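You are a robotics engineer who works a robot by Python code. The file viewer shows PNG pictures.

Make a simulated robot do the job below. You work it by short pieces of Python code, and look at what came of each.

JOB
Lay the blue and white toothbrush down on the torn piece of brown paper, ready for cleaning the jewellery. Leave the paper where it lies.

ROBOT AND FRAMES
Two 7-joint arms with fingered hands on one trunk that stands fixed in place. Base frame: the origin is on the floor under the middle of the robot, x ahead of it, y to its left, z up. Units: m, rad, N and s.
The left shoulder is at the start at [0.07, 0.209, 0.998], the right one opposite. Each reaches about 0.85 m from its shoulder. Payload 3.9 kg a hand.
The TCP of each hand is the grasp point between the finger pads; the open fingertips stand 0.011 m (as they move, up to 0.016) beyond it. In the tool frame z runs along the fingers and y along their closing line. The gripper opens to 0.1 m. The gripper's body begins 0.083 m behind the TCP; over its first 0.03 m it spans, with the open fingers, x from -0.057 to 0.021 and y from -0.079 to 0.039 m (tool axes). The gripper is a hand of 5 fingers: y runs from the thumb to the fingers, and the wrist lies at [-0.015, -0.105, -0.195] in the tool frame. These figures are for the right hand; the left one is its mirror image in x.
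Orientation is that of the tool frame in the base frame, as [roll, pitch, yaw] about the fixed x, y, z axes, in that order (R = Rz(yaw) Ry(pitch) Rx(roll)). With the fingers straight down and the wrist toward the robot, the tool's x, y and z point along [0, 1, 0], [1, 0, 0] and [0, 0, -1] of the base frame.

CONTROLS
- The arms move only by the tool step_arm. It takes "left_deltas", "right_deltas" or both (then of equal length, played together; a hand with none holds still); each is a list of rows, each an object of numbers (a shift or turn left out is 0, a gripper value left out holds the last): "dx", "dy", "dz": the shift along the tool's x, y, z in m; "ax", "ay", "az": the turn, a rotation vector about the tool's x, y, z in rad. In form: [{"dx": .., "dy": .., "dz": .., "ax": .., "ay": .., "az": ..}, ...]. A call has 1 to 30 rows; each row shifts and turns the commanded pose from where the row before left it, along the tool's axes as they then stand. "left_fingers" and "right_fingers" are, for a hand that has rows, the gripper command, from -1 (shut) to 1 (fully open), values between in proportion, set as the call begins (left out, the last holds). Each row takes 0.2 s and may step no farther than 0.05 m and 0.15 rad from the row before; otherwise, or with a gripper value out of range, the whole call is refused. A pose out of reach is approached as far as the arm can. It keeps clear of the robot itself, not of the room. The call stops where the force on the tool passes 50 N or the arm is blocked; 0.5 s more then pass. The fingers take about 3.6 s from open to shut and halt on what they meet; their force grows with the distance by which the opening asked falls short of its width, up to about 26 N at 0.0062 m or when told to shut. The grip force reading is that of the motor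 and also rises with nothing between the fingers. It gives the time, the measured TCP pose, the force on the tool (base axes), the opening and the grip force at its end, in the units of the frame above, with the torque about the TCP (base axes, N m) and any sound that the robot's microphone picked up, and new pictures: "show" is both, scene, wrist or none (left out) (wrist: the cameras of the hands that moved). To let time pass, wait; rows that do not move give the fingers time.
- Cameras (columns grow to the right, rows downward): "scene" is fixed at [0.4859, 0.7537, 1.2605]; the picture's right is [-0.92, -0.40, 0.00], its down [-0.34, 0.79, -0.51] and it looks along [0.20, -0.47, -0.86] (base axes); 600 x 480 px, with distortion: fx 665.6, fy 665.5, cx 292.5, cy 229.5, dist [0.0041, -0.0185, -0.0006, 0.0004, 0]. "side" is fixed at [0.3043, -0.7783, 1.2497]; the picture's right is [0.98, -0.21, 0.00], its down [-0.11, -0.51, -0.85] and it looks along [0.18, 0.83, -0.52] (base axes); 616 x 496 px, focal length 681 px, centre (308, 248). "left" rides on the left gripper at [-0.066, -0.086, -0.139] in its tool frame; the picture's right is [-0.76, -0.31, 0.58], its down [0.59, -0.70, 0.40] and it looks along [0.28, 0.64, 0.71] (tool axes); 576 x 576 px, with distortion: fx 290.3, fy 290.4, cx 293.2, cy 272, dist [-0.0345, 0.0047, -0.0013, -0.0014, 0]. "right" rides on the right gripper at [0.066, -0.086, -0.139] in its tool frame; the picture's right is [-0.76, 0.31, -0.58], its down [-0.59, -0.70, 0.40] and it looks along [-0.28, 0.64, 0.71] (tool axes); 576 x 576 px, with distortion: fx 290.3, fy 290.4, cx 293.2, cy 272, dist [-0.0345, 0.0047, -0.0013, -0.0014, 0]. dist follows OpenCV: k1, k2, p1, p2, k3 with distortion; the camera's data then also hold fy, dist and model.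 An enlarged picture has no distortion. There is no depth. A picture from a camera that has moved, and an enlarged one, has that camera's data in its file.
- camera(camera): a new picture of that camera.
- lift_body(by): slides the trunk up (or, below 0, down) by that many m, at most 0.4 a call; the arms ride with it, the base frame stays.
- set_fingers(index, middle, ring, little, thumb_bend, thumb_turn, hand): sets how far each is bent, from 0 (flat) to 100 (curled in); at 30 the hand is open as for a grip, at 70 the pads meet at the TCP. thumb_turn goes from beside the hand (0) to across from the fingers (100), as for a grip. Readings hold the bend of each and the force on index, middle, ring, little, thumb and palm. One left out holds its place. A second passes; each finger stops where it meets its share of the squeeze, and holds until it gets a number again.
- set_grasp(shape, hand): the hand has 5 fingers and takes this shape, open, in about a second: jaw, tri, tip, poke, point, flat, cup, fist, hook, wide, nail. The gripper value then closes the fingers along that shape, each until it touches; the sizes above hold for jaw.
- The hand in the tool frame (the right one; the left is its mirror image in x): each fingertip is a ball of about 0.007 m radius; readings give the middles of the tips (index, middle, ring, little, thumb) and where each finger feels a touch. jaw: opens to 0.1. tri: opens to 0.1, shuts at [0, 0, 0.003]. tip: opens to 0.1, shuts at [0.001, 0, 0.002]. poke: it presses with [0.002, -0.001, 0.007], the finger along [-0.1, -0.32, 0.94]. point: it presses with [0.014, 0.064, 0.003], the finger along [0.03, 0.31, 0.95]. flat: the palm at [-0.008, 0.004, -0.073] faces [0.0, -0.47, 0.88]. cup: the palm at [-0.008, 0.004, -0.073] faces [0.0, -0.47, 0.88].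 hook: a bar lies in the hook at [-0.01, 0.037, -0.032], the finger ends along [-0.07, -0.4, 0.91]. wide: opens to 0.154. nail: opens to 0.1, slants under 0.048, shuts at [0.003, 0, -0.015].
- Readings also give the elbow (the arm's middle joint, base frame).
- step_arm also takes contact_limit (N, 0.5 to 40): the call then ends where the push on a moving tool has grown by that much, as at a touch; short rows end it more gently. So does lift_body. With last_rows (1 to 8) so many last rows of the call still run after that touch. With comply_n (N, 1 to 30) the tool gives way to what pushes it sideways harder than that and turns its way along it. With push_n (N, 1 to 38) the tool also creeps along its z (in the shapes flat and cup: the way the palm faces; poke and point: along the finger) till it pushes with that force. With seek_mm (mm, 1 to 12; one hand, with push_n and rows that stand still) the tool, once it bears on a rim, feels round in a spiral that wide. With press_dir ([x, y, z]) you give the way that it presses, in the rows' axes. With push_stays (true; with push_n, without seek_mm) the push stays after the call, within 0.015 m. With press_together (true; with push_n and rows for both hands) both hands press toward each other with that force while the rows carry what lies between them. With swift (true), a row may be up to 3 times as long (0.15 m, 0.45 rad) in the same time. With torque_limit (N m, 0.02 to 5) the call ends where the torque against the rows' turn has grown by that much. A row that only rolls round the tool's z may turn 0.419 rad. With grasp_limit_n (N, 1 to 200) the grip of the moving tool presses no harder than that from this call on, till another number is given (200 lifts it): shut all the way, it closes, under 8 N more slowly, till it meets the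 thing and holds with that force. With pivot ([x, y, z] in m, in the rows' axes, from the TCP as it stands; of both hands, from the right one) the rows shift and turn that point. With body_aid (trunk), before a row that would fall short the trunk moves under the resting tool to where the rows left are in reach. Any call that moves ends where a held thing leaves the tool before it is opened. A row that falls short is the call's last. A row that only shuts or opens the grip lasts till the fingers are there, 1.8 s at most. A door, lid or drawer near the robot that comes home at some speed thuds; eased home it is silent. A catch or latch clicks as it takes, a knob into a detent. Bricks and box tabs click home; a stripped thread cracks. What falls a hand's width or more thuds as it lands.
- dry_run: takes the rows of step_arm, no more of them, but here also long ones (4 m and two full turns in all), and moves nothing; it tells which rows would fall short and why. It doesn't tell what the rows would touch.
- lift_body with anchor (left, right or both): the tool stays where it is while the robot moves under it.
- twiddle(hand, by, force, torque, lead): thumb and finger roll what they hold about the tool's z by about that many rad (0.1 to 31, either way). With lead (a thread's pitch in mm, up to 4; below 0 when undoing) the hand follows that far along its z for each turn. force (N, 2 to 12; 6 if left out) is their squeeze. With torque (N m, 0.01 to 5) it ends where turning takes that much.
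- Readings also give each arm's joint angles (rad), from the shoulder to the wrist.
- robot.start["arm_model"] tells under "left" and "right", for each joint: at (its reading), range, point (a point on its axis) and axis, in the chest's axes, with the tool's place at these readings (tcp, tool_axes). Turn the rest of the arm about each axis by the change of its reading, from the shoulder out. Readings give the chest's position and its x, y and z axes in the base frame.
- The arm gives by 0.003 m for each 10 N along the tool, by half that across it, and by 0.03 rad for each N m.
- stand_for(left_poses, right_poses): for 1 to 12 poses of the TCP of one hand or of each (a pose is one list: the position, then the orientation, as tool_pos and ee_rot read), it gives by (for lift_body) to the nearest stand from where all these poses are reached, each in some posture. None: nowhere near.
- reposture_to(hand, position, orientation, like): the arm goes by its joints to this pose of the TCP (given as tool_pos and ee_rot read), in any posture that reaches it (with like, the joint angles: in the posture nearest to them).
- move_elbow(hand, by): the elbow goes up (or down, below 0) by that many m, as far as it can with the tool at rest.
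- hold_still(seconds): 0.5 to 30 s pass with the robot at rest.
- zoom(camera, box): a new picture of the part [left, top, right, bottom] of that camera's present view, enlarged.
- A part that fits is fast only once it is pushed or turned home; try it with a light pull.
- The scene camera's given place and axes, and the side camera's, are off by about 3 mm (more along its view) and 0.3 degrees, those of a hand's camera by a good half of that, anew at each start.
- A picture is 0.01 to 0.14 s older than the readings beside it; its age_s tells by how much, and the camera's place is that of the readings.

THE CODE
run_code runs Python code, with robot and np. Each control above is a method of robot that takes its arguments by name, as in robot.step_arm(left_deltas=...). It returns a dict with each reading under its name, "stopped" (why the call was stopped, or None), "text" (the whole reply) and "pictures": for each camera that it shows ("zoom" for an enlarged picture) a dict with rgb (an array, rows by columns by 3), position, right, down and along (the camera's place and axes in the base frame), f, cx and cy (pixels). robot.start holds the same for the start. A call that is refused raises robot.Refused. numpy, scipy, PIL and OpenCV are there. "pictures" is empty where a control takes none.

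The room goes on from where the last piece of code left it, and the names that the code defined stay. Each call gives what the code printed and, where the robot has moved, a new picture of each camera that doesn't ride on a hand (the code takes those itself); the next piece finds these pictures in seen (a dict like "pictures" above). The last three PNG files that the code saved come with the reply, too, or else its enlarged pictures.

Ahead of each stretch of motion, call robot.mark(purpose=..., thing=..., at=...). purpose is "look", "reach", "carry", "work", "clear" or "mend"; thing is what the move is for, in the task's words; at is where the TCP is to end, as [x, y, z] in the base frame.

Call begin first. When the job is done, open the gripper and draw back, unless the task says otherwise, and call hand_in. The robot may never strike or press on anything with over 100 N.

Request:
begin()

```text
The code runs in /workdir/runs/start0.
clock: 0.0
left_tool_pos: [0.4716, 0.2716, 0.6788]
left_ee_rot: [3.141, 0.0, 1.286]
left_contact_force: [-0.3, -1.3, -0.2]
left_wrist_torque: [0.0, -0.02, 0.0]
left_gripper_width: 0.0999
left_grasp_force: 0.0
left_shape: jaw
left_bend: [30.0, 30.0, 30.0, 30.0, 30.0, 98.0]
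left_finger forces: [0.0, 0.0, 0.0, 0.0, 0.1, 0.0]
left_fingertips: [[-0.0054, 0.0554, -0.0006], [0.0111, 0.0572, 0.0046], [0.0275, 0.058, 0.0002], [0.0434, 0.0545, -0.0212], [0.0009, -0.0585, 0.003]]
left_joint angles: [2.377, 0.017, -0.33, 2.169, -1.133, 0.719, 0.349]
left_elbow: [0.2886, 0.2203, 1.1869]
right_tool_pos: [0.288, -0.0825, 0.6245]
right_ee_rot: [3.141, 0.0, 1.286]
right_contact_force: [0.2, -0.6, 0.3]
right_wrist_torque: [0.0, 0.0, -0.03]
right_gripper_width: 0.1001
right_grasp_force: 0.0
right_shape: jaw
right_bend: [30.0, 30.0, 30.0, 30.0, 30.0, 98.0]
right_finger forces: [0.0, 0.0, 0.1, 0.1, 0.1, 0.0]
right_fingertips: [[0.0066, 0.0548, 0.0004], [-0.011, 0.0571, 0.0036], [-0.0278, 0.0571, 0.0], [-0.0432, 0.0533, -0.0217], [-0.0001, -0.0579, 0.0036]]
right_joint angles: [1.988, -0.023, 0.592, 2.51, 0.321, 1.566, -0.613]
right_elbow: [0.342, -0.1857, 1.0957]
trunk travel left (down, up): [-0.64, 0.2]
chest position: [-0.0005, -0.0004, 0.9992]
chest axes: [[1.0, 0.0, 0.0], [0.0, 1.0, 0.0], [0.0, 0.0, 1.0]]
at 0 s; pictures: scene, side
```

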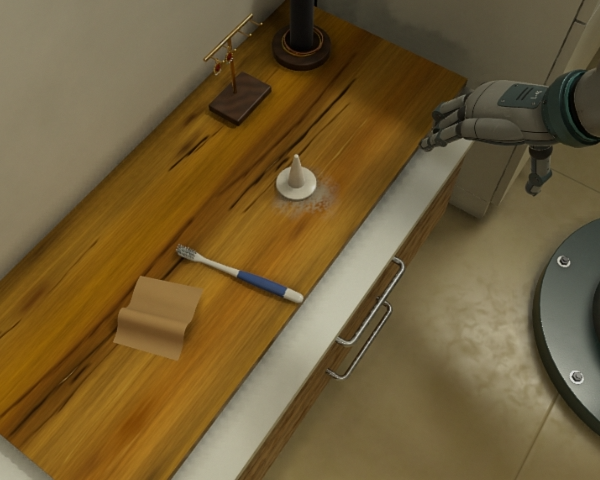

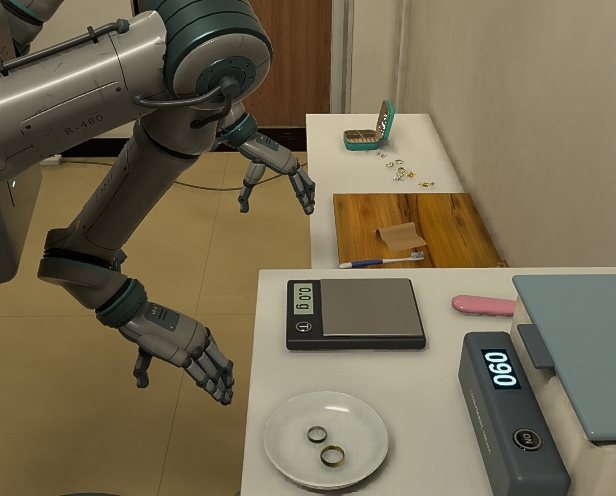

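```python
from PIL import Image
print(robot.start.keys())
for k,p in robot.start['pictures'].items():
    print(k,{a:(b if a!='rgb' else b.shape) for a,b in p.items()})
print(robot.start['arm_model'])
z1=robot.zoom(camera='scene',box=[100,210,320,386])
z2=robot.zoom(camera='side',box=[325,200,445,296])
for z in (z1,z2):
    p=z['pictures']['zoom'];print({a:(b if a!='rgb' else b.shape) for a,b in p.items()})
```

```text
dict_keys(['stopped', 'text', 'clock', 'left_tool_pos', 'left_ee_rot', 'left_contact_force', 'left_wrist_torque', 'left_gripper_width', 'left_grasp_force', 'left_shape', 'left_bend', 'left_finger forces', 'left_fingertips', 'left_joint angles', 'left_elbow', 'right_tool_pos', 'right_ee_rot', 'right_contact_force', 'right_wrist_torque', 'right_gripper_width', 'right_grasp_force', 'right_shape', 'right_bend', 'right_finger forces', 'right_fingertips', 'right_joint angles', 'right_elbow', 'trunk travel left (down, up)', 'chest position', 'chest axes', 'pictures', 'arm_model'])
scene {'position': array([0.4859, 0.7537, 1.2605]), 'right': array([-0.9174, -0.3979,  0.    ]), 'down': array([-0.3421,  0.7887, -0.5108]), 'along': array([ 0.2032, -0.4686, -0.8597]), 'f': 665.6, 'cx': 292.5, 'cy': 229.5, 'fy': 665.5, 'dist': array([ 0.0041, -0.0185, -0.0006,  0.0004,  0.    ]), 'model': 'radial', 'age_s': 0.055, 'rgb': (480, 600, 3)}
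right {'position': array([0.2237, 0.0047, 0.7644]), 'right': array([ 0.0824, -0.8124,  0.5773]), 'down': array([-0.8399, -0.3685, -0.3987]), 'along': array([ 0.5365, -0.452 , -0.7126]), 'f': 290.3, 'cx': 293.2, 'cy': 272.0, 'fy': 290.4, 'dist': array([-0.0345,  0.0047, -0.0013, -0.0014,  0.    ]), 'model': 'radial', 'age_s': 0.038, 'rgb': (576, 576, 3)}
left {'position': array([0.3723, 0.2343, 0.8159]), 'right': array([-0.506, -0.642, -0.576]), 'down': array([-0.511 ,  0.7611, -0.3994]), 'along': array([ 0.6948,  0.0922, -0.7132]), 'f': 290.3, 'cx': 293.2, 'cy': 272.0, 'fy': 290.4, 'dist': array([-0.0345,  0.0047, -0.0013, -0.0014,  0.    ]), 'model': 'radial', 'age_s': 0.025, 'rgb': (576, 576, 3)}
side {'position': array([ 0.3043, -0.7783,  1.2497]), 'right': array([ 0.9786, -0.2057,  0.    ]), 'down': array([-0.1074, -0.5107, -0.853 ]), 'along': array([ 0.1755,  0.8348, -0.5219]), 'f': 681.4, 'cx': 308.0, 'cy': 248.0, 'age_s': 0.047, 'rgb': (496, 616, 3)}
{'left': {'at': [2.37749, 0.01676, -0.33022, 2.17032, -1.13272, 0.71873, 0.34872], 'range': [[-1.15192, 2.96706], [-0.40143, 2.56563], [-2.56563, 2.56563], [0.03491, 2.51327], [-2.86234, 2.86234], [-2.86234, 2.86234], [-3.00197, 3.00197]], 'point': [[0.07, 0.1395, 0.0], [0.07, 0.2087, 0.0], [0.1298, 0.2102, 0.0624], [0.2895, 0.2232, 0.1885], [0.3362, 0.2569, 0.0926], [0.3752, 0.316, -0.1252], [0.407, 0.3068, -0.1691]], 'axis': [[0.0, -1.0, 0.0], [-0.722, 0.0, 0.6919], [-0.6918, -0.0168, -0.7219], [-0.2452, 0.9458, 0.2129], [-0.1705, -0.2583, 0.9509], [-0.7436, -0.6309, 0.2213], [-0.5777, 0.1683, 0.7987]], 'slides': [False, False, False, False, False, False, False], 'tcp': [0.472, 0.2722, -0.3202], 'tool_axes': [[0.2799, 0.96, 0.0001], [0.96, -0.2799, -0.0001], [0.0, 0.0001, -1.0]]}, 'right': {'at': [1.9888, -0.02304,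 0.59167, 2.50996, 0.32062, 1.56573, -0.61296], 'range': [[-1.15192, 2.96706], [-0.40143, 2.56563], [-2.56563, 2.56563], [0.03491, 2.51327], [-2.86234, 2.86234], [-2.86234, 2.86234], [-3.00197, 3.00197]], 'point': [[0.07, -0.1395, 0.0], [0.07, -0.2087, 0.0], [0.149, -0.2067, 0.0351], [0.3429, -0.1855, 0.0943], [0.3079, -0.1383, -0.0009], [0.183, -0.0671, -0.1792], [0.2147, -0.0764, -0.2231]], 'axis': [[0.0, -1.0, 0.0], [0.4059, 0.0, -0.9139], [0.9137, 0.023, 0.4058], [-0.2439, 0.8298, 0.502], [-0.5454, 0.3106, -0.7785], [-0.2912, -0.6531, -0.6991], [0.5779, -0.1688, -0.7985]], 'slides': [False, False, False, False, False, False, False], 'tcp': [0.2882, -0.0823, -0.3741], 'tool_axes': [[0.28, 0.96, -0.0003], [0.96, -0.28, 0.0003], [0.0002, -0.0004, -1.0]]}}
{'position': array([0.4859, 0.7537, 1.2605]), 'right': array([-0.9174, -0.3979,  0.    ]), 'down': array([-0.3421,  0.7887, -0.5108]), 'along': array([ 0.2032, -0.4686, -0.8597]), 'f': 1809.3, 'cx': 524.3, 'cy': 52.9, 'age_s': 0.055, 'rgb': (479, 600, 3)}
{'position': array([ 0.3043, -0.7783,  1.2497]), 'right': array([ 0.9786, -0.2057,  0.    ]), 'down': array([-0.1074, -0.5107, -0.853 ]), 'along': array([ 0.1755,  0.8348, -0.5219]), 'f': 3497.7, 'cx': -87.3, 'cy': 248.0, 'age_s': 0.047, 'rgb': (496, 616, 3)}
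at 0 s; pictures: 002_zoom.png, 003_zoom.png
```

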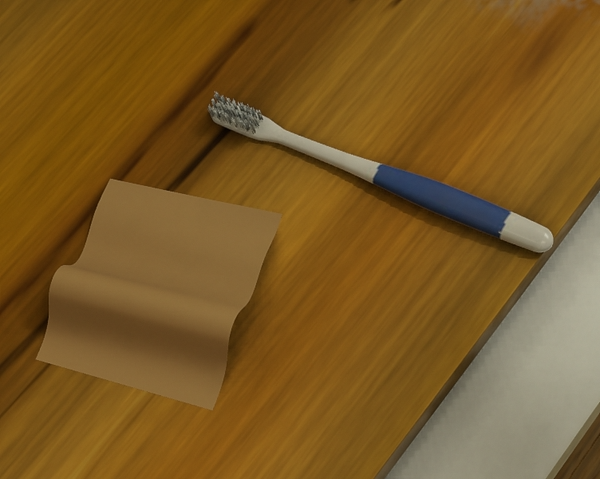

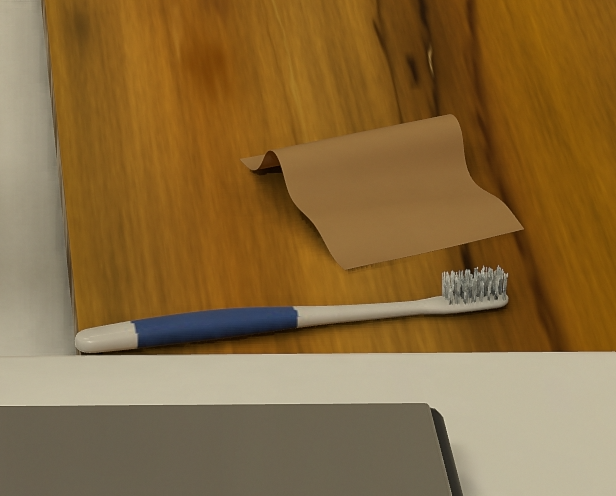

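```python
import cv2
from scipy.spatial.transform import Rotation as Rot
np.set_printoptions(precision=4,suppress=True)
def ray(p,u,v):
    if 'dist' in p and p.get('dist') is not None:
        K=np.array([[p['f'],0,p['cx']],[0,p.get('fy',p['f']),p['cy']],[0,0,1.]])
        x,y=cv2.undistortPoints(np.array([[[u,v]]],float),K,np.array(p['dist'],float))[0,0]
    else:
        x,y=(u-p['cx'])/p['f'],(v-p['cy'])/p['f']
    d=x*p['right']+y*p['down']+p['along']
    return np.array(p['position']),d/np.linalg.norm(d)
def tri(*obs):
    A=np.zeros((3,3));b=np.zeros(3);rs=[ray(*o) for o in obs]
    for o,d in rs:
        M=np.eye(3)-np.outer(d,d);A+=M;b+=M@o
    X=np.linalg.solve(A,b)
    return X,[round(float(np.linalg.norm(np.cross(X-o,d))),4) for o,d in rs]
def onz(p,u,v,z):
    o,d=ray(p,u,v);return o+d*(z-o[2])/d[2]
def proj(p,X):
    r=np.array(X)-p['position'];c=np.array([r@p['right'],r@p['down'],r@p['along']])
    if 'dist' in p and p.get('dist') is not None:
        K=np.array([[p['f'],0,p['cx']],[0,p.get('fy',p['f']),p['cy']],[0,0,1.]])
        return cv2.projectPoints(c[None],np.zeros(3),np.zeros(3),K,np.array(p['dist'],float))[0][0,0]
    return np.array([p['cx']+p['f']*c[0]/c[2],p['cy']+p['f']*c[1]/c[2]])
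A=z1['pictures']['zoom'];B=z2['pictures']['zoom']
pts={'butt':((552,242),(76,341)),'blue_butt':((506,224),(135,333)),'blue_neck':((377,173),(296,316)),'tip':((209,110),(508,299)),
'p_near_r':((282,214),(345,269)),'p_far_r':((110,179),(524,229)),'p_near_l':((213,410),(240,159)),'ridge_near':((240,309),(273,151)),'ridge_far':((62,266),(453,114))}
for k,(a,b) in pts.items(): print(k,*tri((A,*a),(B,*b)))
Image.fromarray(robot.start['pictures']['left']['rgb']).save('l0.png')
Image.fromarray(robot.start['pictures']['right']['rgb']).save('r0.png')
```

```text
butt [0.6223 0.4071 0.4542] [0.0009, 0.0009]
blue_butt [0.6472 0.4072 0.4546] [0.0014, 0.0014]
blue_neck [0.7176 0.4069 0.4539] [0.0013, 0.0013]
tip [0.8128 0.407  0.4501] [0.0009, 0.0009]
p_near_r [0.7518 0.4445 0.4501] [0.0012, 0.0012]
p_far_r [0.8399 0.4612 0.4495] [0.0012, 0.0012]
p_near_l [0.7349 0.547  0.4493] [0.001, 0.001]
ridge_near [0.7375 0.506  0.4766] [0.0001, 0.0001]
ridge_far [0.8254 0.5201 0.4771] [0.0011, 0.0011]
at 0 s; pictures: l0.png, r0.png
```

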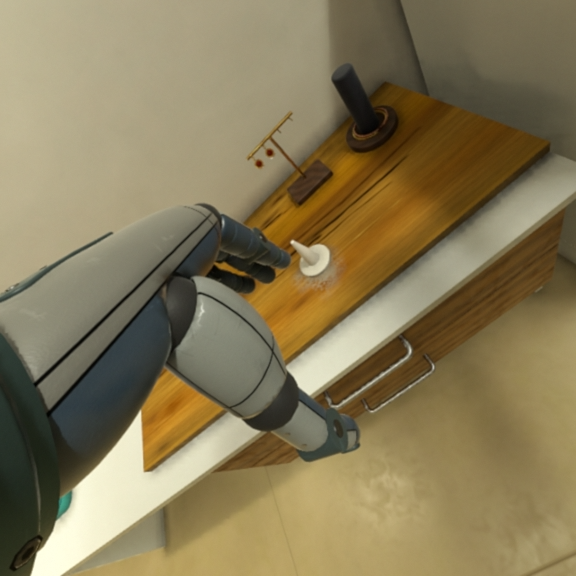

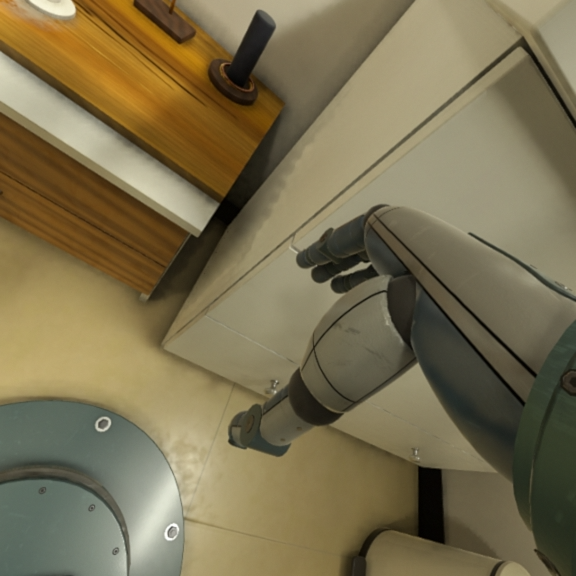

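```python
z3=robot.zoom(camera='scene',box=[100,268,220,364])
z4=robot.zoom(camera='side',box=[366,208,436,264])
z5=robot.zoom(camera='scene',box=[210,245,310,325])
C=z3['pictures']['zoom'];D=z4['pictures']['zoom'];E=z5['pictures']['zoom']
S=robot.start['pictures']['scene'];SD=robot.start['pictures']['side']
for uv in [(0,279),(205,80),(305,298),(172,478),(465,82)]: print(uv,onz(S,*uv,0.448))
print('cone',onz(S,296,185,0.452))
```

```text
(0, 279) [1.0118 0.5411 0.448 ]
(205, 80) [0.9228 0.1066 0.448 ]
(305, 298) [0.6202 0.402  0.448 ]
(172, 478) [0.6727 0.675  0.448 ]
(465, 82) [ 0.531  -0.0584  0.448 ]
cone [0.7026 0.2411 0.452 ]
at 0 s; pictures: 004_zoom.png, 005_zoom.png, 006_zoom.png
```

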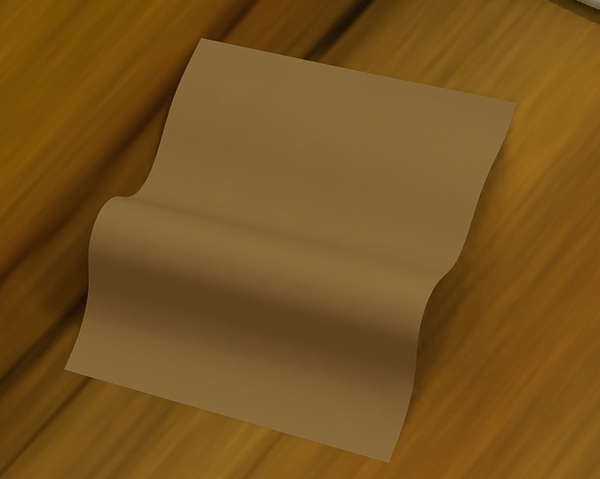

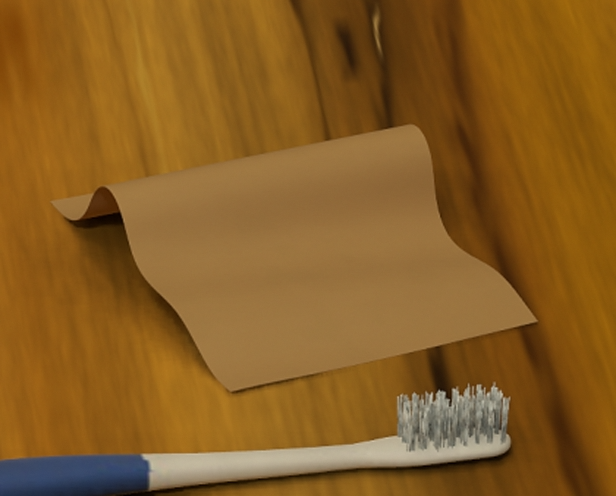

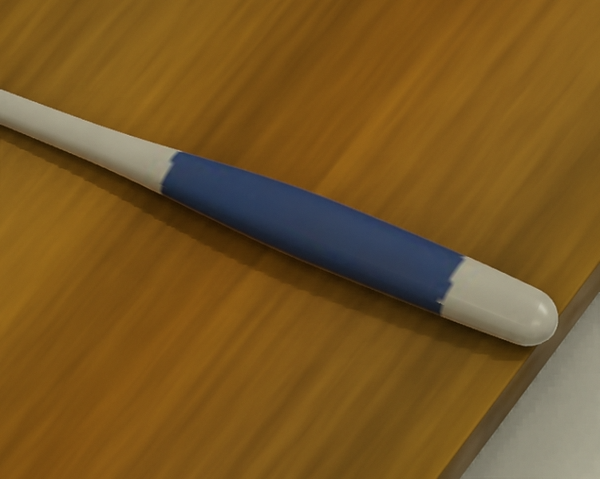

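```python
c1=tri((C,517,102),(D,232,391));c2=tri((C,201,38),(D,538,322));c3=tri((C,389,462),(D,51,202))
print(c1,c2,c3,onz(C,64,369,0.4495))
c1,c2,c3=c1[0],c2[0],c3[0]
ev=(c3-c1);ev[2]=0;ev/=np.linalg.norm(ev);eu=np.array([ev[1],-ev[0],0]);print(eu,ev,(c2-c1)/np.linalg.norm(c2-c1))
def onpl(p,u,v,P,n):
    o,d=ray(p,u,v);return o+d*((P-o)@n)/(d@n)
for uv in [(232,391),(215,366),(200,343),(185,320),(170,301),(155,287),(142,272),(133,250),(127,228),(120,205),(112,190),(104,186),(96,194),(88,210),(76,220),(65,215),(51,202)]:
    X=onpl(D,*uv,c1,eu);print(uv,round((X-c1)@ev,4),round(X[2],4))
print()
for uv in [(538,322),(520,297),(500,273),(480,260),(460,248),(445,232),(437,205),(433,170),(428,142),(413,124)]:
    X=onpl(D,*uv,c2,eu);print(uv,round((X-c2)@ev,4),round(X[2],4))
print()
for uv in [(517,102),(505,140),(490,172),(475,215),(460,255),(447,273),(432,292),(421,325),(416,365),(412,400),(400,435),(389,462)]:
    X=onpl(C,*uv,c1,eu);print(uv,round((X-c1)@ev,4),round(X[2],4))
# widths
for a,b in [((176,152),(161,193)),((325,196),(304,258)),((400,227),(378,290)),((465,256),(441,316))]:
    o,d=ray(E,*a);o,d2=ray(E,*b);print('w',np.linalg.norm(d-d2)*np.linalg.norm(np.array([0.68,0.407,0.454])-o))
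for a,b in [((296,306),(297,327)),((220,309),(222,339)),((135,320),(137,348))]:
    o,d=ray(B,*a);o,d2=ray(B,*b);print('h',np.linalg.norm(d-d2)*np.linalg.norm(np.array([0.68,0.407,0.454])-o))
```

```text
(array([0.7518, 0.444 , 0.45  ]), [0.0013, 0.0013]) (array([0.84  , 0.4609, 0.4494]), [0.0011, 0.0011]) (array([0.735 , 0.5469, 0.4491]), [0.0009, 0.0009]) [0.823  0.5586 0.4495]
[0.9869 0.1612 0.    ] [-0.1612  0.9869  0.    ] [ 0.982   0.1887 -0.0069]
(232, 391) -0.0024 0.4519
(215, 366) 0.0073 0.4537
(200, 343) 0.0159 0.4557
(185, 320) 0.0246 0.4576
(170, 301) 0.0332 0.4585
(155, 287) 0.0417 0.4579
(142, 272) 0.0492 0.4582
(133, 250) 0.0549 0.4617
(127, 228) 0.0589 0.4661
(120, 205) 0.0635 0.4705
(112, 190) 0.0684 0.4724
(104, 186) 0.073 0.4711
(96, 194) 0.0772 0.4665
(88, 210) 0.0811 0.4595
(76, 220) 0.0875 0.453
(65, 215) 0.094 0.4511
(51, 202) 0.1024 0.4505

(538, 322) -0.0018 0.4509
(520, 297) 0.0079 0.453
(500, 273) 0.0186 0.4543
(480, 260) 0.0289 0.4525
(460, 248) 0.0392 0.4505
(445, 232) 0.0474 0.4509
(437, 205) 0.0526 0.4563
(433, 170) 0.0563 0.465
(428, 142) 0.0601 0.4715
(413, 124) 0.0684 0.4726

(517, 102) -0.0016 0.4451
(505, 140) 0.0094 0.4437
(490, 172) 0.0209 0.4473
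(475, 215) 0.0336 0.4471
(460, 255) 0.0458 0.4479
(447, 273) 0.0538 0.4543
(432, 292) 0.0626 0.4621
(421, 325) 0.0717 0.4613
(416, 365) 0.0794 0.4526
(412, 400) 0.086 0.4445
(400, 435) 0.0956 0.4441
(389, 462) 0.1036 0.4455
w 0.009764464958922307
w 0.014659658686283933
w 0.01494230288372335
w 0.014465082056704909
h 0.00881532571866545
h 0.012632124368466885
h 0.011814214614811623
at 0 s; pictures: none, as the robot has not moved
```

```python
RC=robot.start['pictures']['right'];LC=robot.start['pictures']['left']
print('cab foot',onz(RC,162,345,0),onz(RC,420,467,0),onz(RC,205,316,0.08))
print('white corner',onz(RC,198,236,0.43),onz(S,476,140,0.43),onz(S,236,478,0.43))
print('board corner',tri((RC,222,199),(S,466,81),(LC,550,143)))
print('board far corner',tri((RC,283,103),(LC,385,82)))
print('cone tip',tri((S,296.5,155),(LC,292,242)))
def Rt(yaw,tilt,roll=0):
    # tool z down, yaw; tilt about tool y so that z leans toward -x tool
    return (Rot.from_euler('xyz',[np.pi,0,yaw])*Rot.from_rotvec([roll,0,0])*Rot.from_rotvec([0,-tilt,0]))
def pose(P,R): return [float(v) for v in list(P)+list(R.as_euler('xyz'))]
G=np.array([0.672,0.407,0.455]);Pp=np.array([0.745,0.476,0.458])
for t in [0,10,15,20,25,30,35,40]:
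    th=np.radians(t)
    Rg=Rt(np.pi,th);Rp=Rt(np.pi+0.17,th)
    r=robot.stand_for(left_poses=[pose(G,Rg),pose(Pp,Rp)])
    r1=robot.stand_for(left_poses=[pose(G,Rg)])
    print(t,Rg.as_matrix()[:,2],r['text'][:150],'|',r1['text'][:150])
for t in [30,45,60]:
    th=-np.radians(t)
    Rg=Rt(0,th);Rp=Rt(0.17,th)
    r=robot.stand_for(left_poses=[pose(G,Rg),pose(Pp,Rp)])
    print(t,Rg.as_matrix()[:,2],r['text'][:150])
```

```text
cab foot [ 0.4266 -0.12    0.    ] [ 0.2182 -1.1186  0.    ] [ 0.5003 -0.1831  0.08  ]
white corner [ 0.4643 -0.0499  0.43  ] [0.4822 0.0354 0.43  ] [0.6071 0.6429 0.43  ]
board corner (array([ 0.5321, -0.0619,  0.4463]), [0.0013, 0.0021, 0.0031])
board far corner (array([ 0.8812, -0.1281,  0.4455]), [0.0004, 0.0004])
cone tip (array([0.702 , 0.2407, 0.5226]), [0.0012, 0.0012])
0 [ 0.  0. -1.] by: None | by: -0.3
10 [ 0.1736  0.     -0.9848] by: None | by: -0.3
15 [ 0.2588  0.     -0.9659] by: None | by: -0.3
20 [ 0.342   0.     -0.9397] by: None | by: -0.3
25 [ 0.4226  0.     -0.9063] by: None | by: -0.3
30 [ 0.5    0.    -0.866] by: None | by: -0.3
35 [ 0.5736  0.     -0.8192] by: -0.3 | by: -0.3
40 [ 0.6428  0.     -0.766 ] by: -0.4 | by: -0.3
30 [ 0.5   -0.    -0.866] by: None
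45 [ 0.7071 -0.     -0.7071] by: None
60 [ 0.866 -0.    -0.5  ] by: None
at 0 s; pictures: scene, side
```

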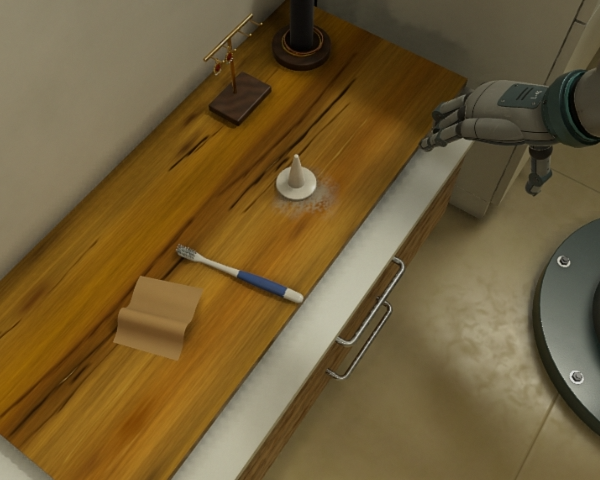

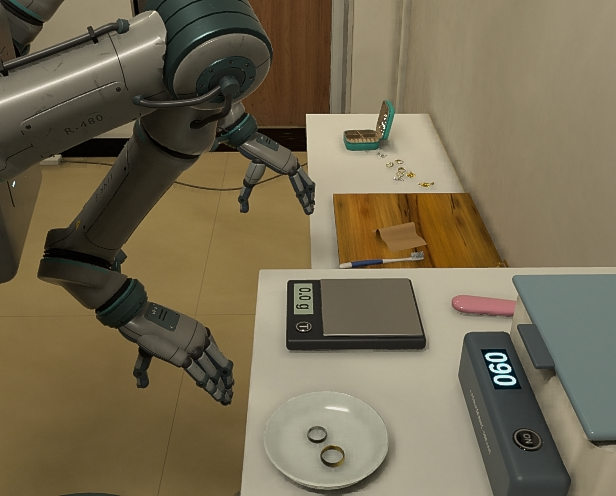

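```python
for z in [0.7,0.74,0.76,0.78,0.8,0.82,0.85]:
    print(z,onz(SD,259,270,z),onz(SD,241,495,z),onz(SD,600,267,z))
z6=robot.zoom(camera='right',box=[376,0,576,200])
z7=robot.zoom(camera='scene',box=[420,0,600,230])
z8=robot.zoom(camera='side',box=[0,0,380,306])
F=z6['pictures']['zoom'];H=z7['pictures']['zoom'];I=z8['pictures']['zoom']
print(proj(SD,robot.start['right_elbow']),proj(I,robot.start['right_elbow']))
```

```text
0.7 [0.406  0.0552 0.7   ] [ 0.331  -0.3352  0.7   ] [ 0.9005 -0.0405  0.7   ]
0.74 [ 0.3986 -0.0055  0.74  ] [ 0.329  -0.3675  0.74  ] [ 0.8571 -0.0942  0.74  ]
0.76 [ 0.3949 -0.0358  0.76  ] [ 0.3281 -0.3836  0.76  ] [ 0.8354 -0.121   0.76  ]
0.78 [ 0.3912 -0.0661  0.78  ] [ 0.3271 -0.3997  0.78  ] [ 0.8137 -0.1479  0.78  ]
0.8 [ 0.3875 -0.0964  0.8   ] [ 0.3261 -0.4158  0.8   ] [ 0.7921 -0.1747  0.8   ]
0.82 [ 0.3838 -0.1268  0.82  ] [ 0.3252 -0.4319  0.82  ] [ 0.7704 -0.2016  0.82  ]
0.85 [ 0.3783 -0.1722  0.85  ] [ 0.3237 -0.4561  0.85  ] [ 0.7378 -0.2418  0.85  ]
[208.4246  42.619 ] [337.7956  69.0923]
at 0 s; pictures: 027_zoom.png, 028_zoom.png, 029_zoom.png
```

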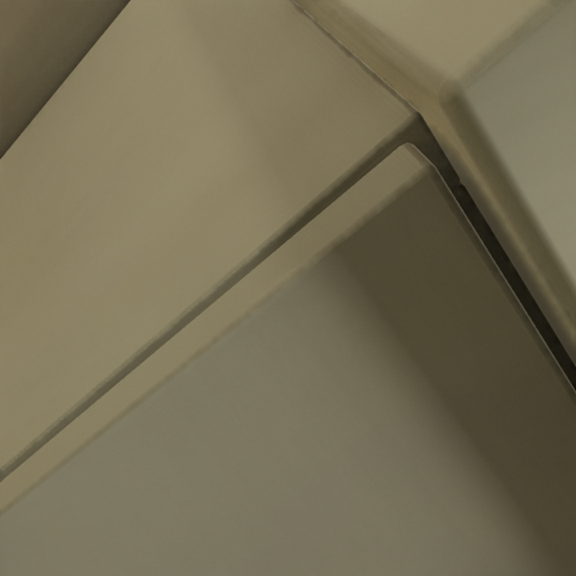

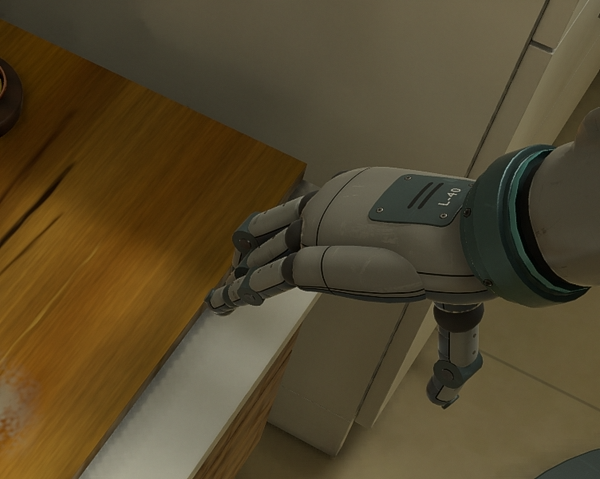

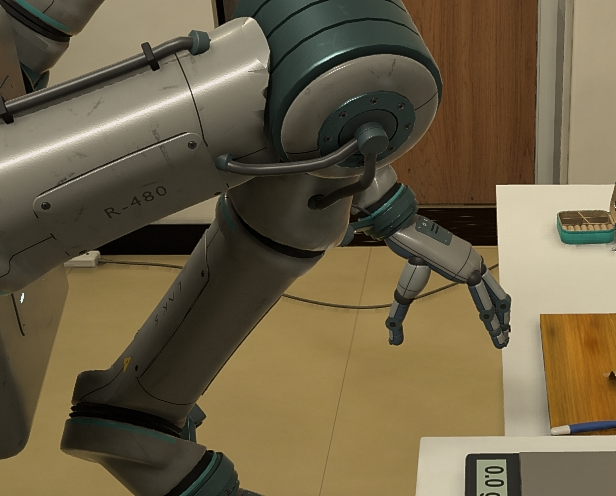

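```python
o1,d1=ray(F,447,95);o2,d2=ray(SD,259.5,270)
t=np.linalg.solve(np.array([d1[:2],-d2[:2]]).T,(o2-o1)[:2]);print('slab under',o1+t[0]*d1,'top',o2+t[1]*d2)
AM=robot.start['arm_model']
def fk(h,q,cz=0.9992):
    m=AM[h];R=np.eye(3);T=np.zeros(3);P=[];AX=[]
    for i in range(7):
        p=np.array(m['point'][i]);a=np.array(m['axis'][i]);a=a/np.linalg.norm(a)
        P.append(R@p+T);AX.append(R@a)
        Ri=Rot.from_rotvec(a*(q[i]-m['at'][i])).as_matrix()
        T=T+R@(p-Ri@p);R=R@Ri
    off=np.array([-0.0005,-0.0004,cz])
    return R@np.array(m['tcp'])+T+off,R@np.array(m['tool_axes']).T,np.array(P)+off,np.array(AX)
from scipy.optimize import least_squares
def ik(h,P,R,cz,q0):
    rg=np.array(AM[h]['range']);q0=np.clip(q0,rg[:,0]+1e-3,rg[:,1]-1e-3)
    def f(q):
        p,r,_,_=fk(h,q,cz);return np.r_[(p-P),0.2*Rot.from_matrix(r@R.T).as_rotvec(),0.0005*(q-q0)]
    s=least_squares(f,q0,bounds=(rg[:,0],rg[:,1]));return s.x,np.linalg.norm(s.fun[:6])
q=np.array(AM['left']['at'])
for e in [0.035,0.1,0.2,0.3,0.4,0.5,0.6,0.7,0.8]:
    q[3]=e;P=fk('left',q)[2];print(e,np.linalg.norm(P[5]-P[1]),np.linalg.norm(P[6]-P[1]))
p,r,P,AX=fk('left',AM['left']['at']);print(r.T@(P[5]-p),r.T@(P[6]-p),r.T@AX[6])
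for Px in [(0.745,0.476),(0.735,0.474),(0.725,0.472)]:
  for t in [20,25,30,35]:
    R=Rt(np.pi+0.15,np.radians(t)).as_matrix();w=np.array([*Px,0.457])+R@np.array([0.015,-0.105,-0.195])
    print(Px,t,[round(float(np.linalg.norm(w-np.array([0.07,0.209,0.999+b]))),3) for b in (-0.15,-0.18,-0.2,-0.25,-0.3,-0.35)])
```

```text
slab under [ 0.3879 -0.098   0.7805] top [ 0.3879 -0.098   0.8009]
0.035 0.6259896082204507 0.6718113625056823
0.1 0.6272348254244425 0.6735378783472057
0.2 0.6278644830080058 0.6748343879687025
0.3 0.6269341700664273 0.6744801071897114
0.4 0.6244462537133842 0.672475978289713
0.5 0.620407065501953 0.6688273339056514
0.6 0.6148268887434224 0.6635438924602449
0.7 0.6077199381171972 0.6566397503297731
0.8 0.5991043319265597 0.6481333716752818
[ 0.015  -0.1052 -0.195 ] [ 0.015  -0.0721 -0.1511] [-0.0001 -0.6018 -0.7987]
(0.745, 0.476) 20 [0.665, 0.656, 0.65, 0.639, 0.632, 0.629]
(0.745, 0.476) 25 [0.653, 0.643, 0.638, 0.626, 0.618, 0.614]
(0.745, 0.476) 30 [0.642, 0.632, 0.626, 0.614, 0.605, 0.6]
(0.745, 0.476) 35 [0.634, 0.623, 0.616, 0.603, 0.593, 0.587]
(0.735, 0.474) 20 [0.655, 0.646, 0.64, 0.629, 0.622, 0.619]
(0.735, 0.474) 25 [0.643, 0.634, 0.628, 0.616, 0.608, 0.604]
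(0.735, 0.474) 30 [0.633, 0.623, 0.617, 0.604, 0.595, 0.59]
(0.735, 0.474) 35 [0.624, 0.613, 0.607, 0.593, 0.583, 0.577]
(0.725, 0.472) 20 [0.645, 0.636, 0.631, 0.619, 0.612, 0.609]
(0.725, 0.472) 25 [0.634, 0.624, 0.618, 0.606, 0.598, 0.594]
(0.725, 0.472) 30 [0.624, 0.613, 0.607, 0.594, 0.585, 0.58]
(0.725, 0.472) 35 [0.615, 0.604, 0.597, 0.583, 0.573, 0.567]
at 0 s; pictures: none, as the robot has not moved
```

```python
def rows_between(P0,R0,P1,R1,n):
    rv=(R0.inv()*R1).as_rotvec();out=[];R=R0
    for i in range(n):
        d=R.inv().apply((np.array(P1)-P0)/n);a=rv/n
        out.append(dict(dx=float(d[0]),dy=float(d[1]),dz=float(d[2]),ax=float(a[0]),ay=float(a[1]),az=float(a[2])))
        R=R*Rot.from_rotvec(a)
    return out
P0=np.array(robot.start['left_tool_pos']);R0=Rot.from_euler('xyz',robot.start['left_ee_rot'])
for by,t in [(-0.2,35),(-0.25,30),(-0.3,25),(-0.3,30),(-0.35,22),(-0.35,25)]:
    th=np.radians(t);up=np.array([0,0,-by])
    Rg=Rt(np.pi,th);Rp=Rt(np.pi+0.15,th)
    rows=rows_between(P0,R0,G+up,Rg,16)+rows_between(G+up,Rg,Pp+up,Rp,6)
    r=robot.dry_run(left_deltas=rows)
    print(by,t,r['text'])
    q=np.array(AM['left']['at']);R=R0;P=P0.copy()
    for i,w in enumerate(rows):
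        P=P+R.apply([w['dx'],w['dy'],w['dz']]);R=R*Rot.from_rotvec([w['ax'],w['ay'],w['az']])
        q,e=ik('left',P,R.as_matrix(),0.9992,q)
        if i in(15,21):print('   ',q,round(e,4),fk('left',q)[2][3])
```

```text
-0.2 35 every row is in reach
left fingertips at the last pose, as now bent (base frame): [[0.742, 0.532, 0.661], [0.73, 0.532, 0.648], [0.714, 0.531, 0.641], [0.69, 0.523, 0.65], [0.755, 0.42, 0.655]]
    [ 1.6531 -0.4014 -0.8542  1.3602  0.6471 -0.1056  1.6254] 0.0 [0.3442 0.1163 1.0023]
    [ 1.3688 -0.0453 -1.1728  0.57    0.6713 -0.6577  2.158 ] 0.0 [0.3504 0.2226 0.9299]
-0.25 30 every row is in reach
left fingertips at the last pose, as now bent (base frame): [[0.742, 0.532, 0.71], [0.729, 0.532, 0.698], [0.712, 0.531, 0.693], [0.69, 0.523, 0.704], [0.755, 0.42, 0.704]]
    [ 1.8022 -0.4014 -0.8232  1.3954  0.6288 -0.2703  1.5785] 0.0 [0.3406 0.1158 1.0424]
    [ 1.5151 -0.0447 -1.059   0.6114  0.6327 -0.7846  2.0483] 0.0 [0.3573 0.2213 0.9686]
-0.3 25 every row is in reach
left fingertips at the last pose, as now bent (base frame): [[0.742, 0.532, 0.76], [0.728, 0.532, 0.749], [0.711, 0.531, 0.746], [0.689, 0.523, 0.758], [0.755, 0.42, 0.755]]
    [ 1.9612 -0.3553 -0.745   1.383   0.4307 -0.4426  1.6785] 0.0 [0.3341 0.127  1.0845]
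    [ 1.6409  0.0246 -0.8751  0.5338  0.4727 -0.9758  2.0457] 0.0 [0.3576 0.2382 1.0004]
-0.3 30 every row is in reach
left fingertips at the last pose, as now bent (base frame): [[0.742, 0.532, 0.76], [0.729, 0.532, 0.748], [0.713, 0.53, 0.743], [0.69, 0.523, 0.754], [0.756, 0.42, 0.755]]
    [ 1.9494 -0.3977 -0.7706  1.4537  0.5432 -0.3153  1.5891] 0.0 [0.3317 0.1158 1.0806]
    [ 1.6563 -0.0794 -0.9783  0.7276  0.5606 -0.7867  1.989 ] 0.0 [0.3591 0.21   1.0074]
-0.35 22 every row is in reach
left fingertips at the last pose, as now bent (base frame): [[0.743, 0.532, 0.809], [0.728, 0.532, 0.799], [0.711, 0.53, 0.797], [0.69, 0.523, 0.811], [0.755, 0.42, 0.804]]
    [ 2.1038 -0.2982 -0.6619  1.3601  0.2728 -0.5899  1.7534] 0.0 [0.3233 0.1411 1.1217]
    [ 1.7177  0.0973 -0.722   0.4179  0.3591 -1.1683  2.0593] 0.0 [0.3546 0.2558 1.0189]
-0.35 25 every row is in reach
left fingertips at the last pose, as now bent (base frame): [[0.742, 0.532, 0.81], [0.728, 0.532, 0.799], [0.711, 0.531, 0.796], [0.689, 0.523, 0.808], [0.755, 0.42, 0.805]]
    [ 2.1019 -0.3294 -0.6837  1.4097  0.3182 -0.5077  1.7197] 0.0 [0.3215 0.1329 1.1206]
    [ 1.7683  0.0196 -0.7869  0.5977  0.3786 -1.0116  2.0254] 0.0 [0.3557 0.235  1.0351]
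at 0 s; pictures: scene, side
```

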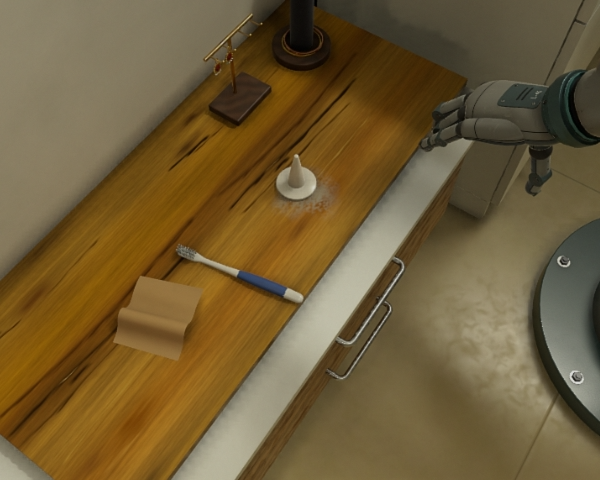

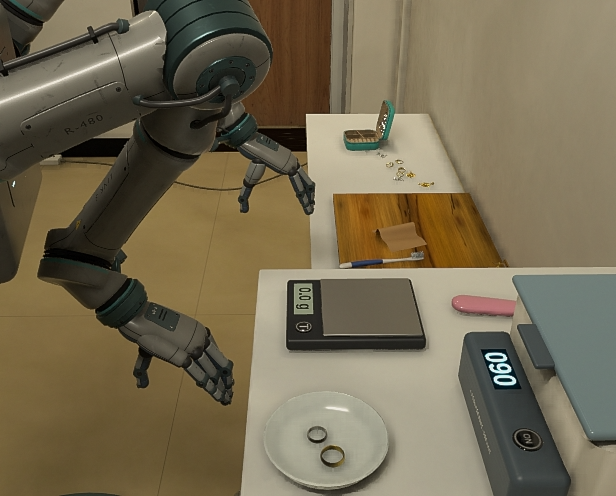

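```python
robot.mark(purpose='reach',thing='blue and white toothbrush',at=[0.675,0.407,0.457])
r=robot.set_grasp(shape='tip',hand='left');print(r['text'])
z=robot.zoom(camera='scene',box=[400,50,600,210])
z=robot.zoom(camera='side',box=[200,100,350,221])
Image.fromarray(robot.camera(camera='left')['pictures']['left']['rgb']).save('l1.png')
Image.fromarray(z['pictures']['zoom']['rgb']).save('s1.png')
Image.fromarray(robot.zoom(camera='scene',box=[400,50,600,210])['pictures']['zoom']['rgb']).save('s2.png')
```

```text
clock: 0.9
left_tool_pos: [0.4716, 0.2717, 0.6789]
left_ee_rot: [3.141, 0.0, 1.288]
left_contact_force: [0.1, 0.7, -0.1]
left_wrist_torque: [-0.02, 0.01, 0.0]
left_gripper_width: 0.0999
left_grasp_force: 0.0
left_shape: tip
left_bend: [30.0, 89.0, 90.0, 91.0, 29.0, 98.0]
left_finger forces: [0.0, 0.0, 0.0, 0.0, 0.0, 0.0]
left_fingertips: [[-0.0011, 0.0549, 0.0006], [0.0093, -0.0103, -0.0303], [0.0245, -0.0151, -0.0338], [0.035, -0.0144, -0.0411], [0.0009, -0.0585, 0.003]]
left_joint angles: [2.377, 0.017, -0.33, 2.171, -1.133, 0.719, 0.349]
left_elbow: [0.2886, 0.2203, 1.1869]
right_tool_pos: [0.288, -0.0825, 0.6245]
right_ee_rot: [3.141, 0.0, 1.286]
right_contact_force: [-0.3, -0.5, 0.4]
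right_wrist_torque: [0.01, -0.04, -0.03]
right_gripper_width: 0.1001
right_grasp_force: 0.1
right_shape: jaw
right_bend: [30.0, 30.0, 30.0, 30.0, 30.0, 98.0]
right_finger forces: [0.0, 0.0, 0.1, 0.0, 0.0, 0.1]
right_fingertips: [[0.0066, 0.0548, 0.0004], [-0.011, 0.0571, 0.0036], [-0.0278, 0.0571, 0.0], [-0.0432, 0.0533, -0.0217], [-0.0001, -0.0579, 0.0036]]
right_joint angles: [1.988, -0.023, 0.592, 2.51, 0.321, 1.566, -0.613]
right_elbow: [0.342, -0.1857, 1.0957]
trunk travel left (down, up): [-0.64, 0.2]
chest position: [-0.0005, -0.0004, 0.9992]
chest axes: [[1.0, 0.0, 0.0], [0.0, 1.0, 0.0], [0.0, 0.0, 1.0]]
at 1 s; pictures: scene, side, l1.png, s1.png, s2.png
```

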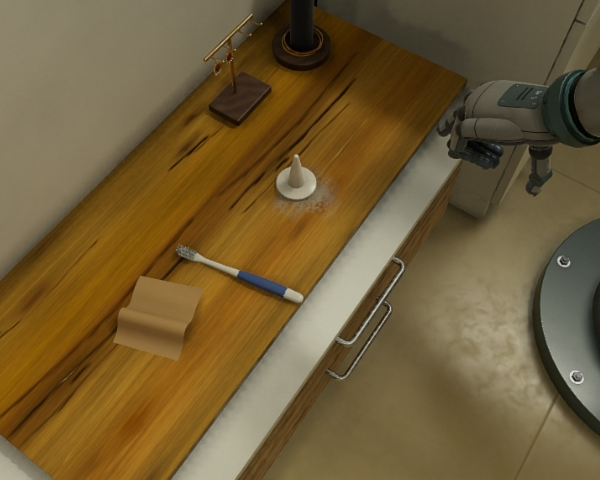

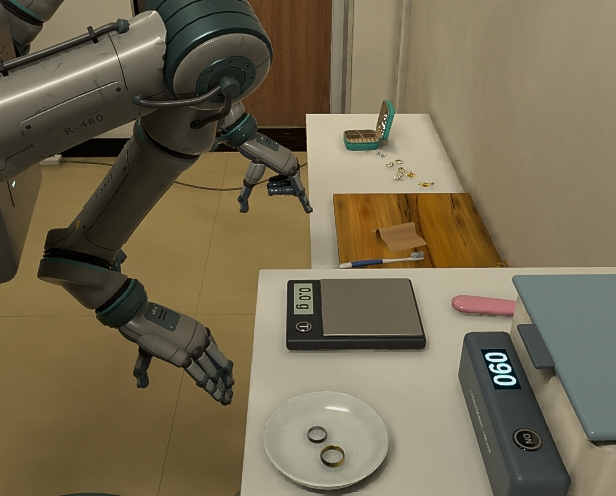

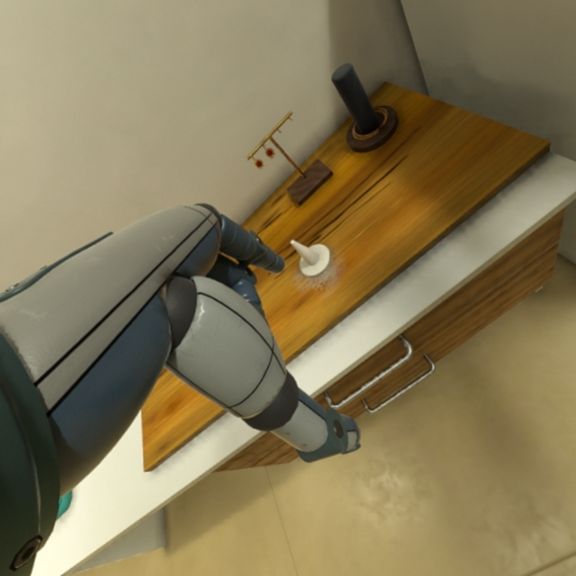

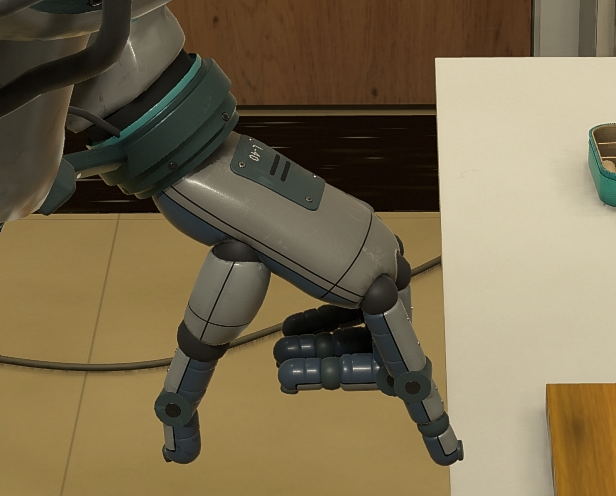

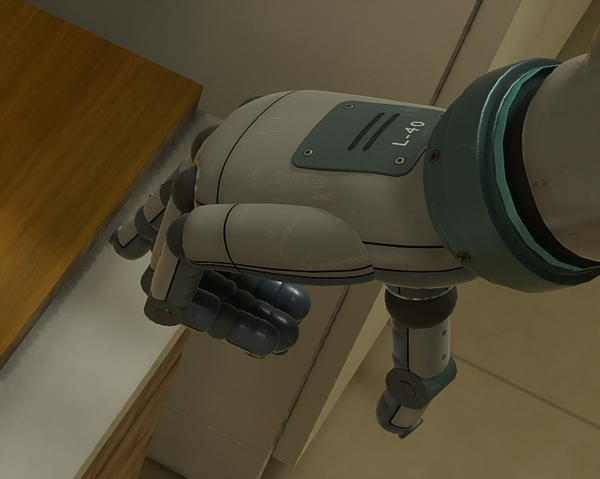

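```python
K0=np.array([0.388,-0.098,0.80]);ef=np.array([0.326-0.3875,-0.4158+0.0964,0]);ef/=np.linalg.norm(ef);en=np.array([-ef[1],ef[0],0]);print(ef,en)
print('knobs',onpl(RC,273,386,K0,en),onpl(RC,415,455,K0,en))
def dcab(X,top=0.80):
    a=-(X-K0)@ef;b=-(X-K0)@en;c=X[...,2]-top
    v=np.stack([a,b,c],-1);return np.linalg.norm(np.maximum(v,0),axis=-1)+np.minimum(v.max(-1),0)
def clear(q,cz):
    p,R,P,AX=fk('right',q,cz);a=AX[3];u=np.cross(a,[0,0,1.]);u/=np.linalg.norm(u);w=np.cross(a,u)
    ang=np.linspace(0,2*np.pi,36)
    cyl=np.array([P[3]+a*l+0.052*(np.cos(t)*u+np.sin(t)*w) for l in np.linspace(-0.06,0.06,7) for t in ang])
    seg=lambda A_,B_:np.linspace(A_,B_,12)
    return [round(float(v),3) for v in (dcab(cyl).min(),dcab(seg(P[3],P[4])).min()-0.045,dcab(seg(P[4],P[5])).min()-0.045,dcab(seg(P[1],P[3])).min()-0.05)]
qr=np.array(AM['right']['at']);pr,Rr,Pr,_=fk('right',qr)
rg=np.array(AM['right']['range'])
for dz in [0,0.02,0.03,0.04,0.05]:
    def f(q):
        p,r,P,_=fk('right',q);return np.r_[p-pr,0.2*Rot.from_matrix(r@Rr.T).as_rotvec(),0.3*(P[3][2]-Pr[3][2]-dz)]
    s=least_squares(f,np.clip(qr,rg[:,0]+1e-3,rg[:,1]-1e-3),bounds=(rg[:,0],rg[:,1]));q=s.x
    print(dz,q,fk('right',q)[2][3],[clear(q,0.9992+b) for b in(-0.18,-0.22,-0.26,-0.3)])
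z=robot.zoom(camera='right',box=[150,200,450,500])
```

```text
[-0.1891 -0.982   0.    ] [ 0.982  -0.1891  0.    ]
knobs [ 0.3445 -0.324   0.2112] [ 0.2478 -0.8262  0.1872]
0 [ 1.9888 -0.023   0.5917  2.51    0.3206  1.5657 -0.613 ] [ 0.3424 -0.1859  1.0935] [[0.04, 0.028, 0.029, 0.067], [0.002, 0.011, 0.026, 0.029], [-0.023, -0.005, 0.026, -0.006], [-0.039, -0.017, 0.026, -0.022]]
0.02 [ 2.0733 -0.1504  0.5786  2.51    0.4126  1.4415 -0.4668] [ 0.329  -0.1499  1.1135] [[0.065, 0.047, 0.047, 0.092], [0.028, 0.033, 0.041, 0.055], [-0.003, 0.019, 0.041, 0.022], [-0.02, 0.005, 0.041, 0.0]]
0.03 [ 2.1232 -0.2256  0.5759  2.5099  0.4614  1.3674 -0.3824] [ 0.3185 -0.1289  1.1235] [[0.08, 0.059, 0.059, 0.106], [0.043, 0.046, 0.051, 0.071], [0.011, 0.034, 0.051, 0.039], [-0.007, 0.022, 0.051, 0.017]]
0.04 [ 2.1832 -0.3147  0.5778  2.5099  0.5139  1.2791 -0.2835] [ 0.3039 -0.1045  1.1335] [[0.097, 0.074, 0.074, 0.123], [0.062, 0.063, 0.065, 0.09], [0.031, 0.052, 0.064, 0.06], [0.01, 0.042, 0.064, 0.038]]
0.05 [ 2.2462 -0.4014  0.5856  2.5104  0.5607  1.1892 -0.1861] [ 0.2869 -0.0814  1.1417] [[0.115, 0.091, 0.091, 0.141], [0.081, 0.08, 0.08, 0.109], [0.052, 0.072, 0.08, 0.081], [0.031, 0.064, 0.08, 0.061]]
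at 1 s; pictures: 043_zoom.png
```

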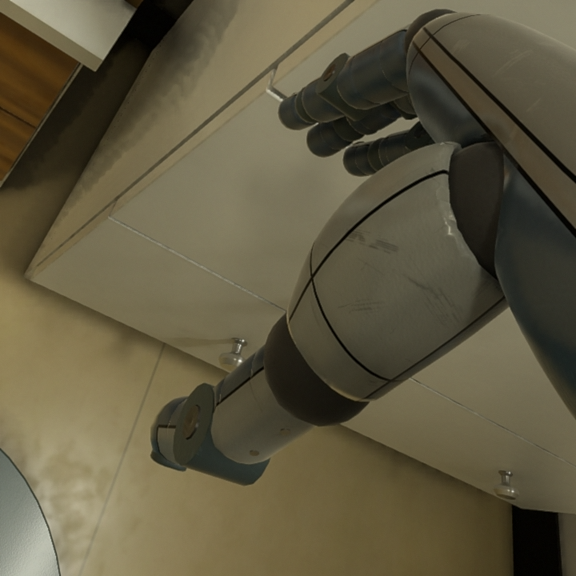

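```python
def show(r,keys=('stopped','left_tool_pos','left_ee_rot','left_contact_force','left_gripper_width','left_grasp_force','left_finger forces','left_fingertips','left_joint angles','left_elbow','right_elbow','right_contact_force','chest position')):
    for k in keys: print(k,r.get(k))
def cur(r): return np.array(r['left_tool_pos']),Rot.from_euler('xyz',r['left_ee_rot'])
def rows_path(P0,R0,poses):
    out=[];P,R=np.array(P0),R0
    for P1,R1 in poses:
        d=R.inv().apply(np.array(P1)-P);a=(R.inv()*R1).as_rotvec()
        out.append(dict(dx=float(d[0]),dy=float(d[1]),dz=float(d[2]),ax=float(a[0]),ay=float(a[1]),az=float(a[2])));P,R=np.array(P1),R1
    return out
def ease(n):
    w=np.minimum(1,np.minimum(np.arange(1,n+1),np.arange(n,0,-1))/3.);return np.cumsum(w)/w.sum()
TH=np.radians(30);Rg=Rt(np.pi,TH);Hv=np.array([0.675,0.407,0.52])
robot.mark(purpose='reach',thing='blue and white toothbrush',at=Hv.tolist())
r=robot.move_elbow(hand='right',by=0.05)
print(r['stopped'],r['right_elbow'],r['right_joint angles'],r['right_tool_pos'],[clear(np.array(r['right_joint angles']),0.9992+b) for b in(-0.22,-0.26,-0.3)])
P0,R0=cur(r);rv=(R0.inv()*Rg).as_rotvec()
rows=rows_path(P0,R0,[(P0+(Hv-P0)*s,R0*Rot.from_rotvec(rv*s)) for s in ease(17)])
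d=robot.dry_run(left_deltas=rows);print(d['text'])
if d['text'].startswith('every row'):
    r=robot.step_arm(left_deltas=rows,left_fingers=-0.36,show='wrist');show(r)
    Image.fromarray(r['pictures']['left']['rgb']).save('l2.png')
```

```text
None [0.3104, -0.1143, 1.1287] [2.161, -0.283, 0.576, 2.51, 0.494, 1.311, -0.316] [0.2878, -0.0824, 0.6244] [[0.055, 0.057, 0.059, 0.083], [0.023, 0.046, 0.059, 0.052], [0.002, 0.035, 0.059, 0.03]]
every row is in reach
left fingertips at the last pose, as now bent (base frame): [[0.676, 0.462, 0.521], [0.653, 0.395, 0.543], [0.635, 0.391, 0.543], [0.623, 0.391, 0.545], [0.677, 0.349, 0.517]]
stopped None
left_tool_pos [0.6761, 0.4083, 0.5187]
left_ee_rot [3.14, 0.524, -3.139]
left_contact_force [0.4, 0.4, 0.2]
left_gripper_width 0.0278
left_grasp_force 0.0
left_finger forces [0.0, 0.1, 0.0, 0.0, 0.1, 0.1]
left_fingertips [[0.0003, 0.0223, 0.0041], [0.0087, -0.0118, -0.0319], [0.0241, -0.0165, -0.0415], [0.0335, -0.0157, -0.0493], [0.0002, -0.0237, 0.0031]]
left_joint angles [1.436, 0.044, -0.272, 0.833, 1.78, 0.494, -0.346]
left_elbow [0.3519, 0.2308, 0.9341]
right_elbow [0.3104, -0.1143, 1.1287]
right_contact_force [-0.4, 0.0, 0.3]
chest position [-0.0005, -0.0004, 0.9991]
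at 6 s; pictures: scene, side, l2.png
```

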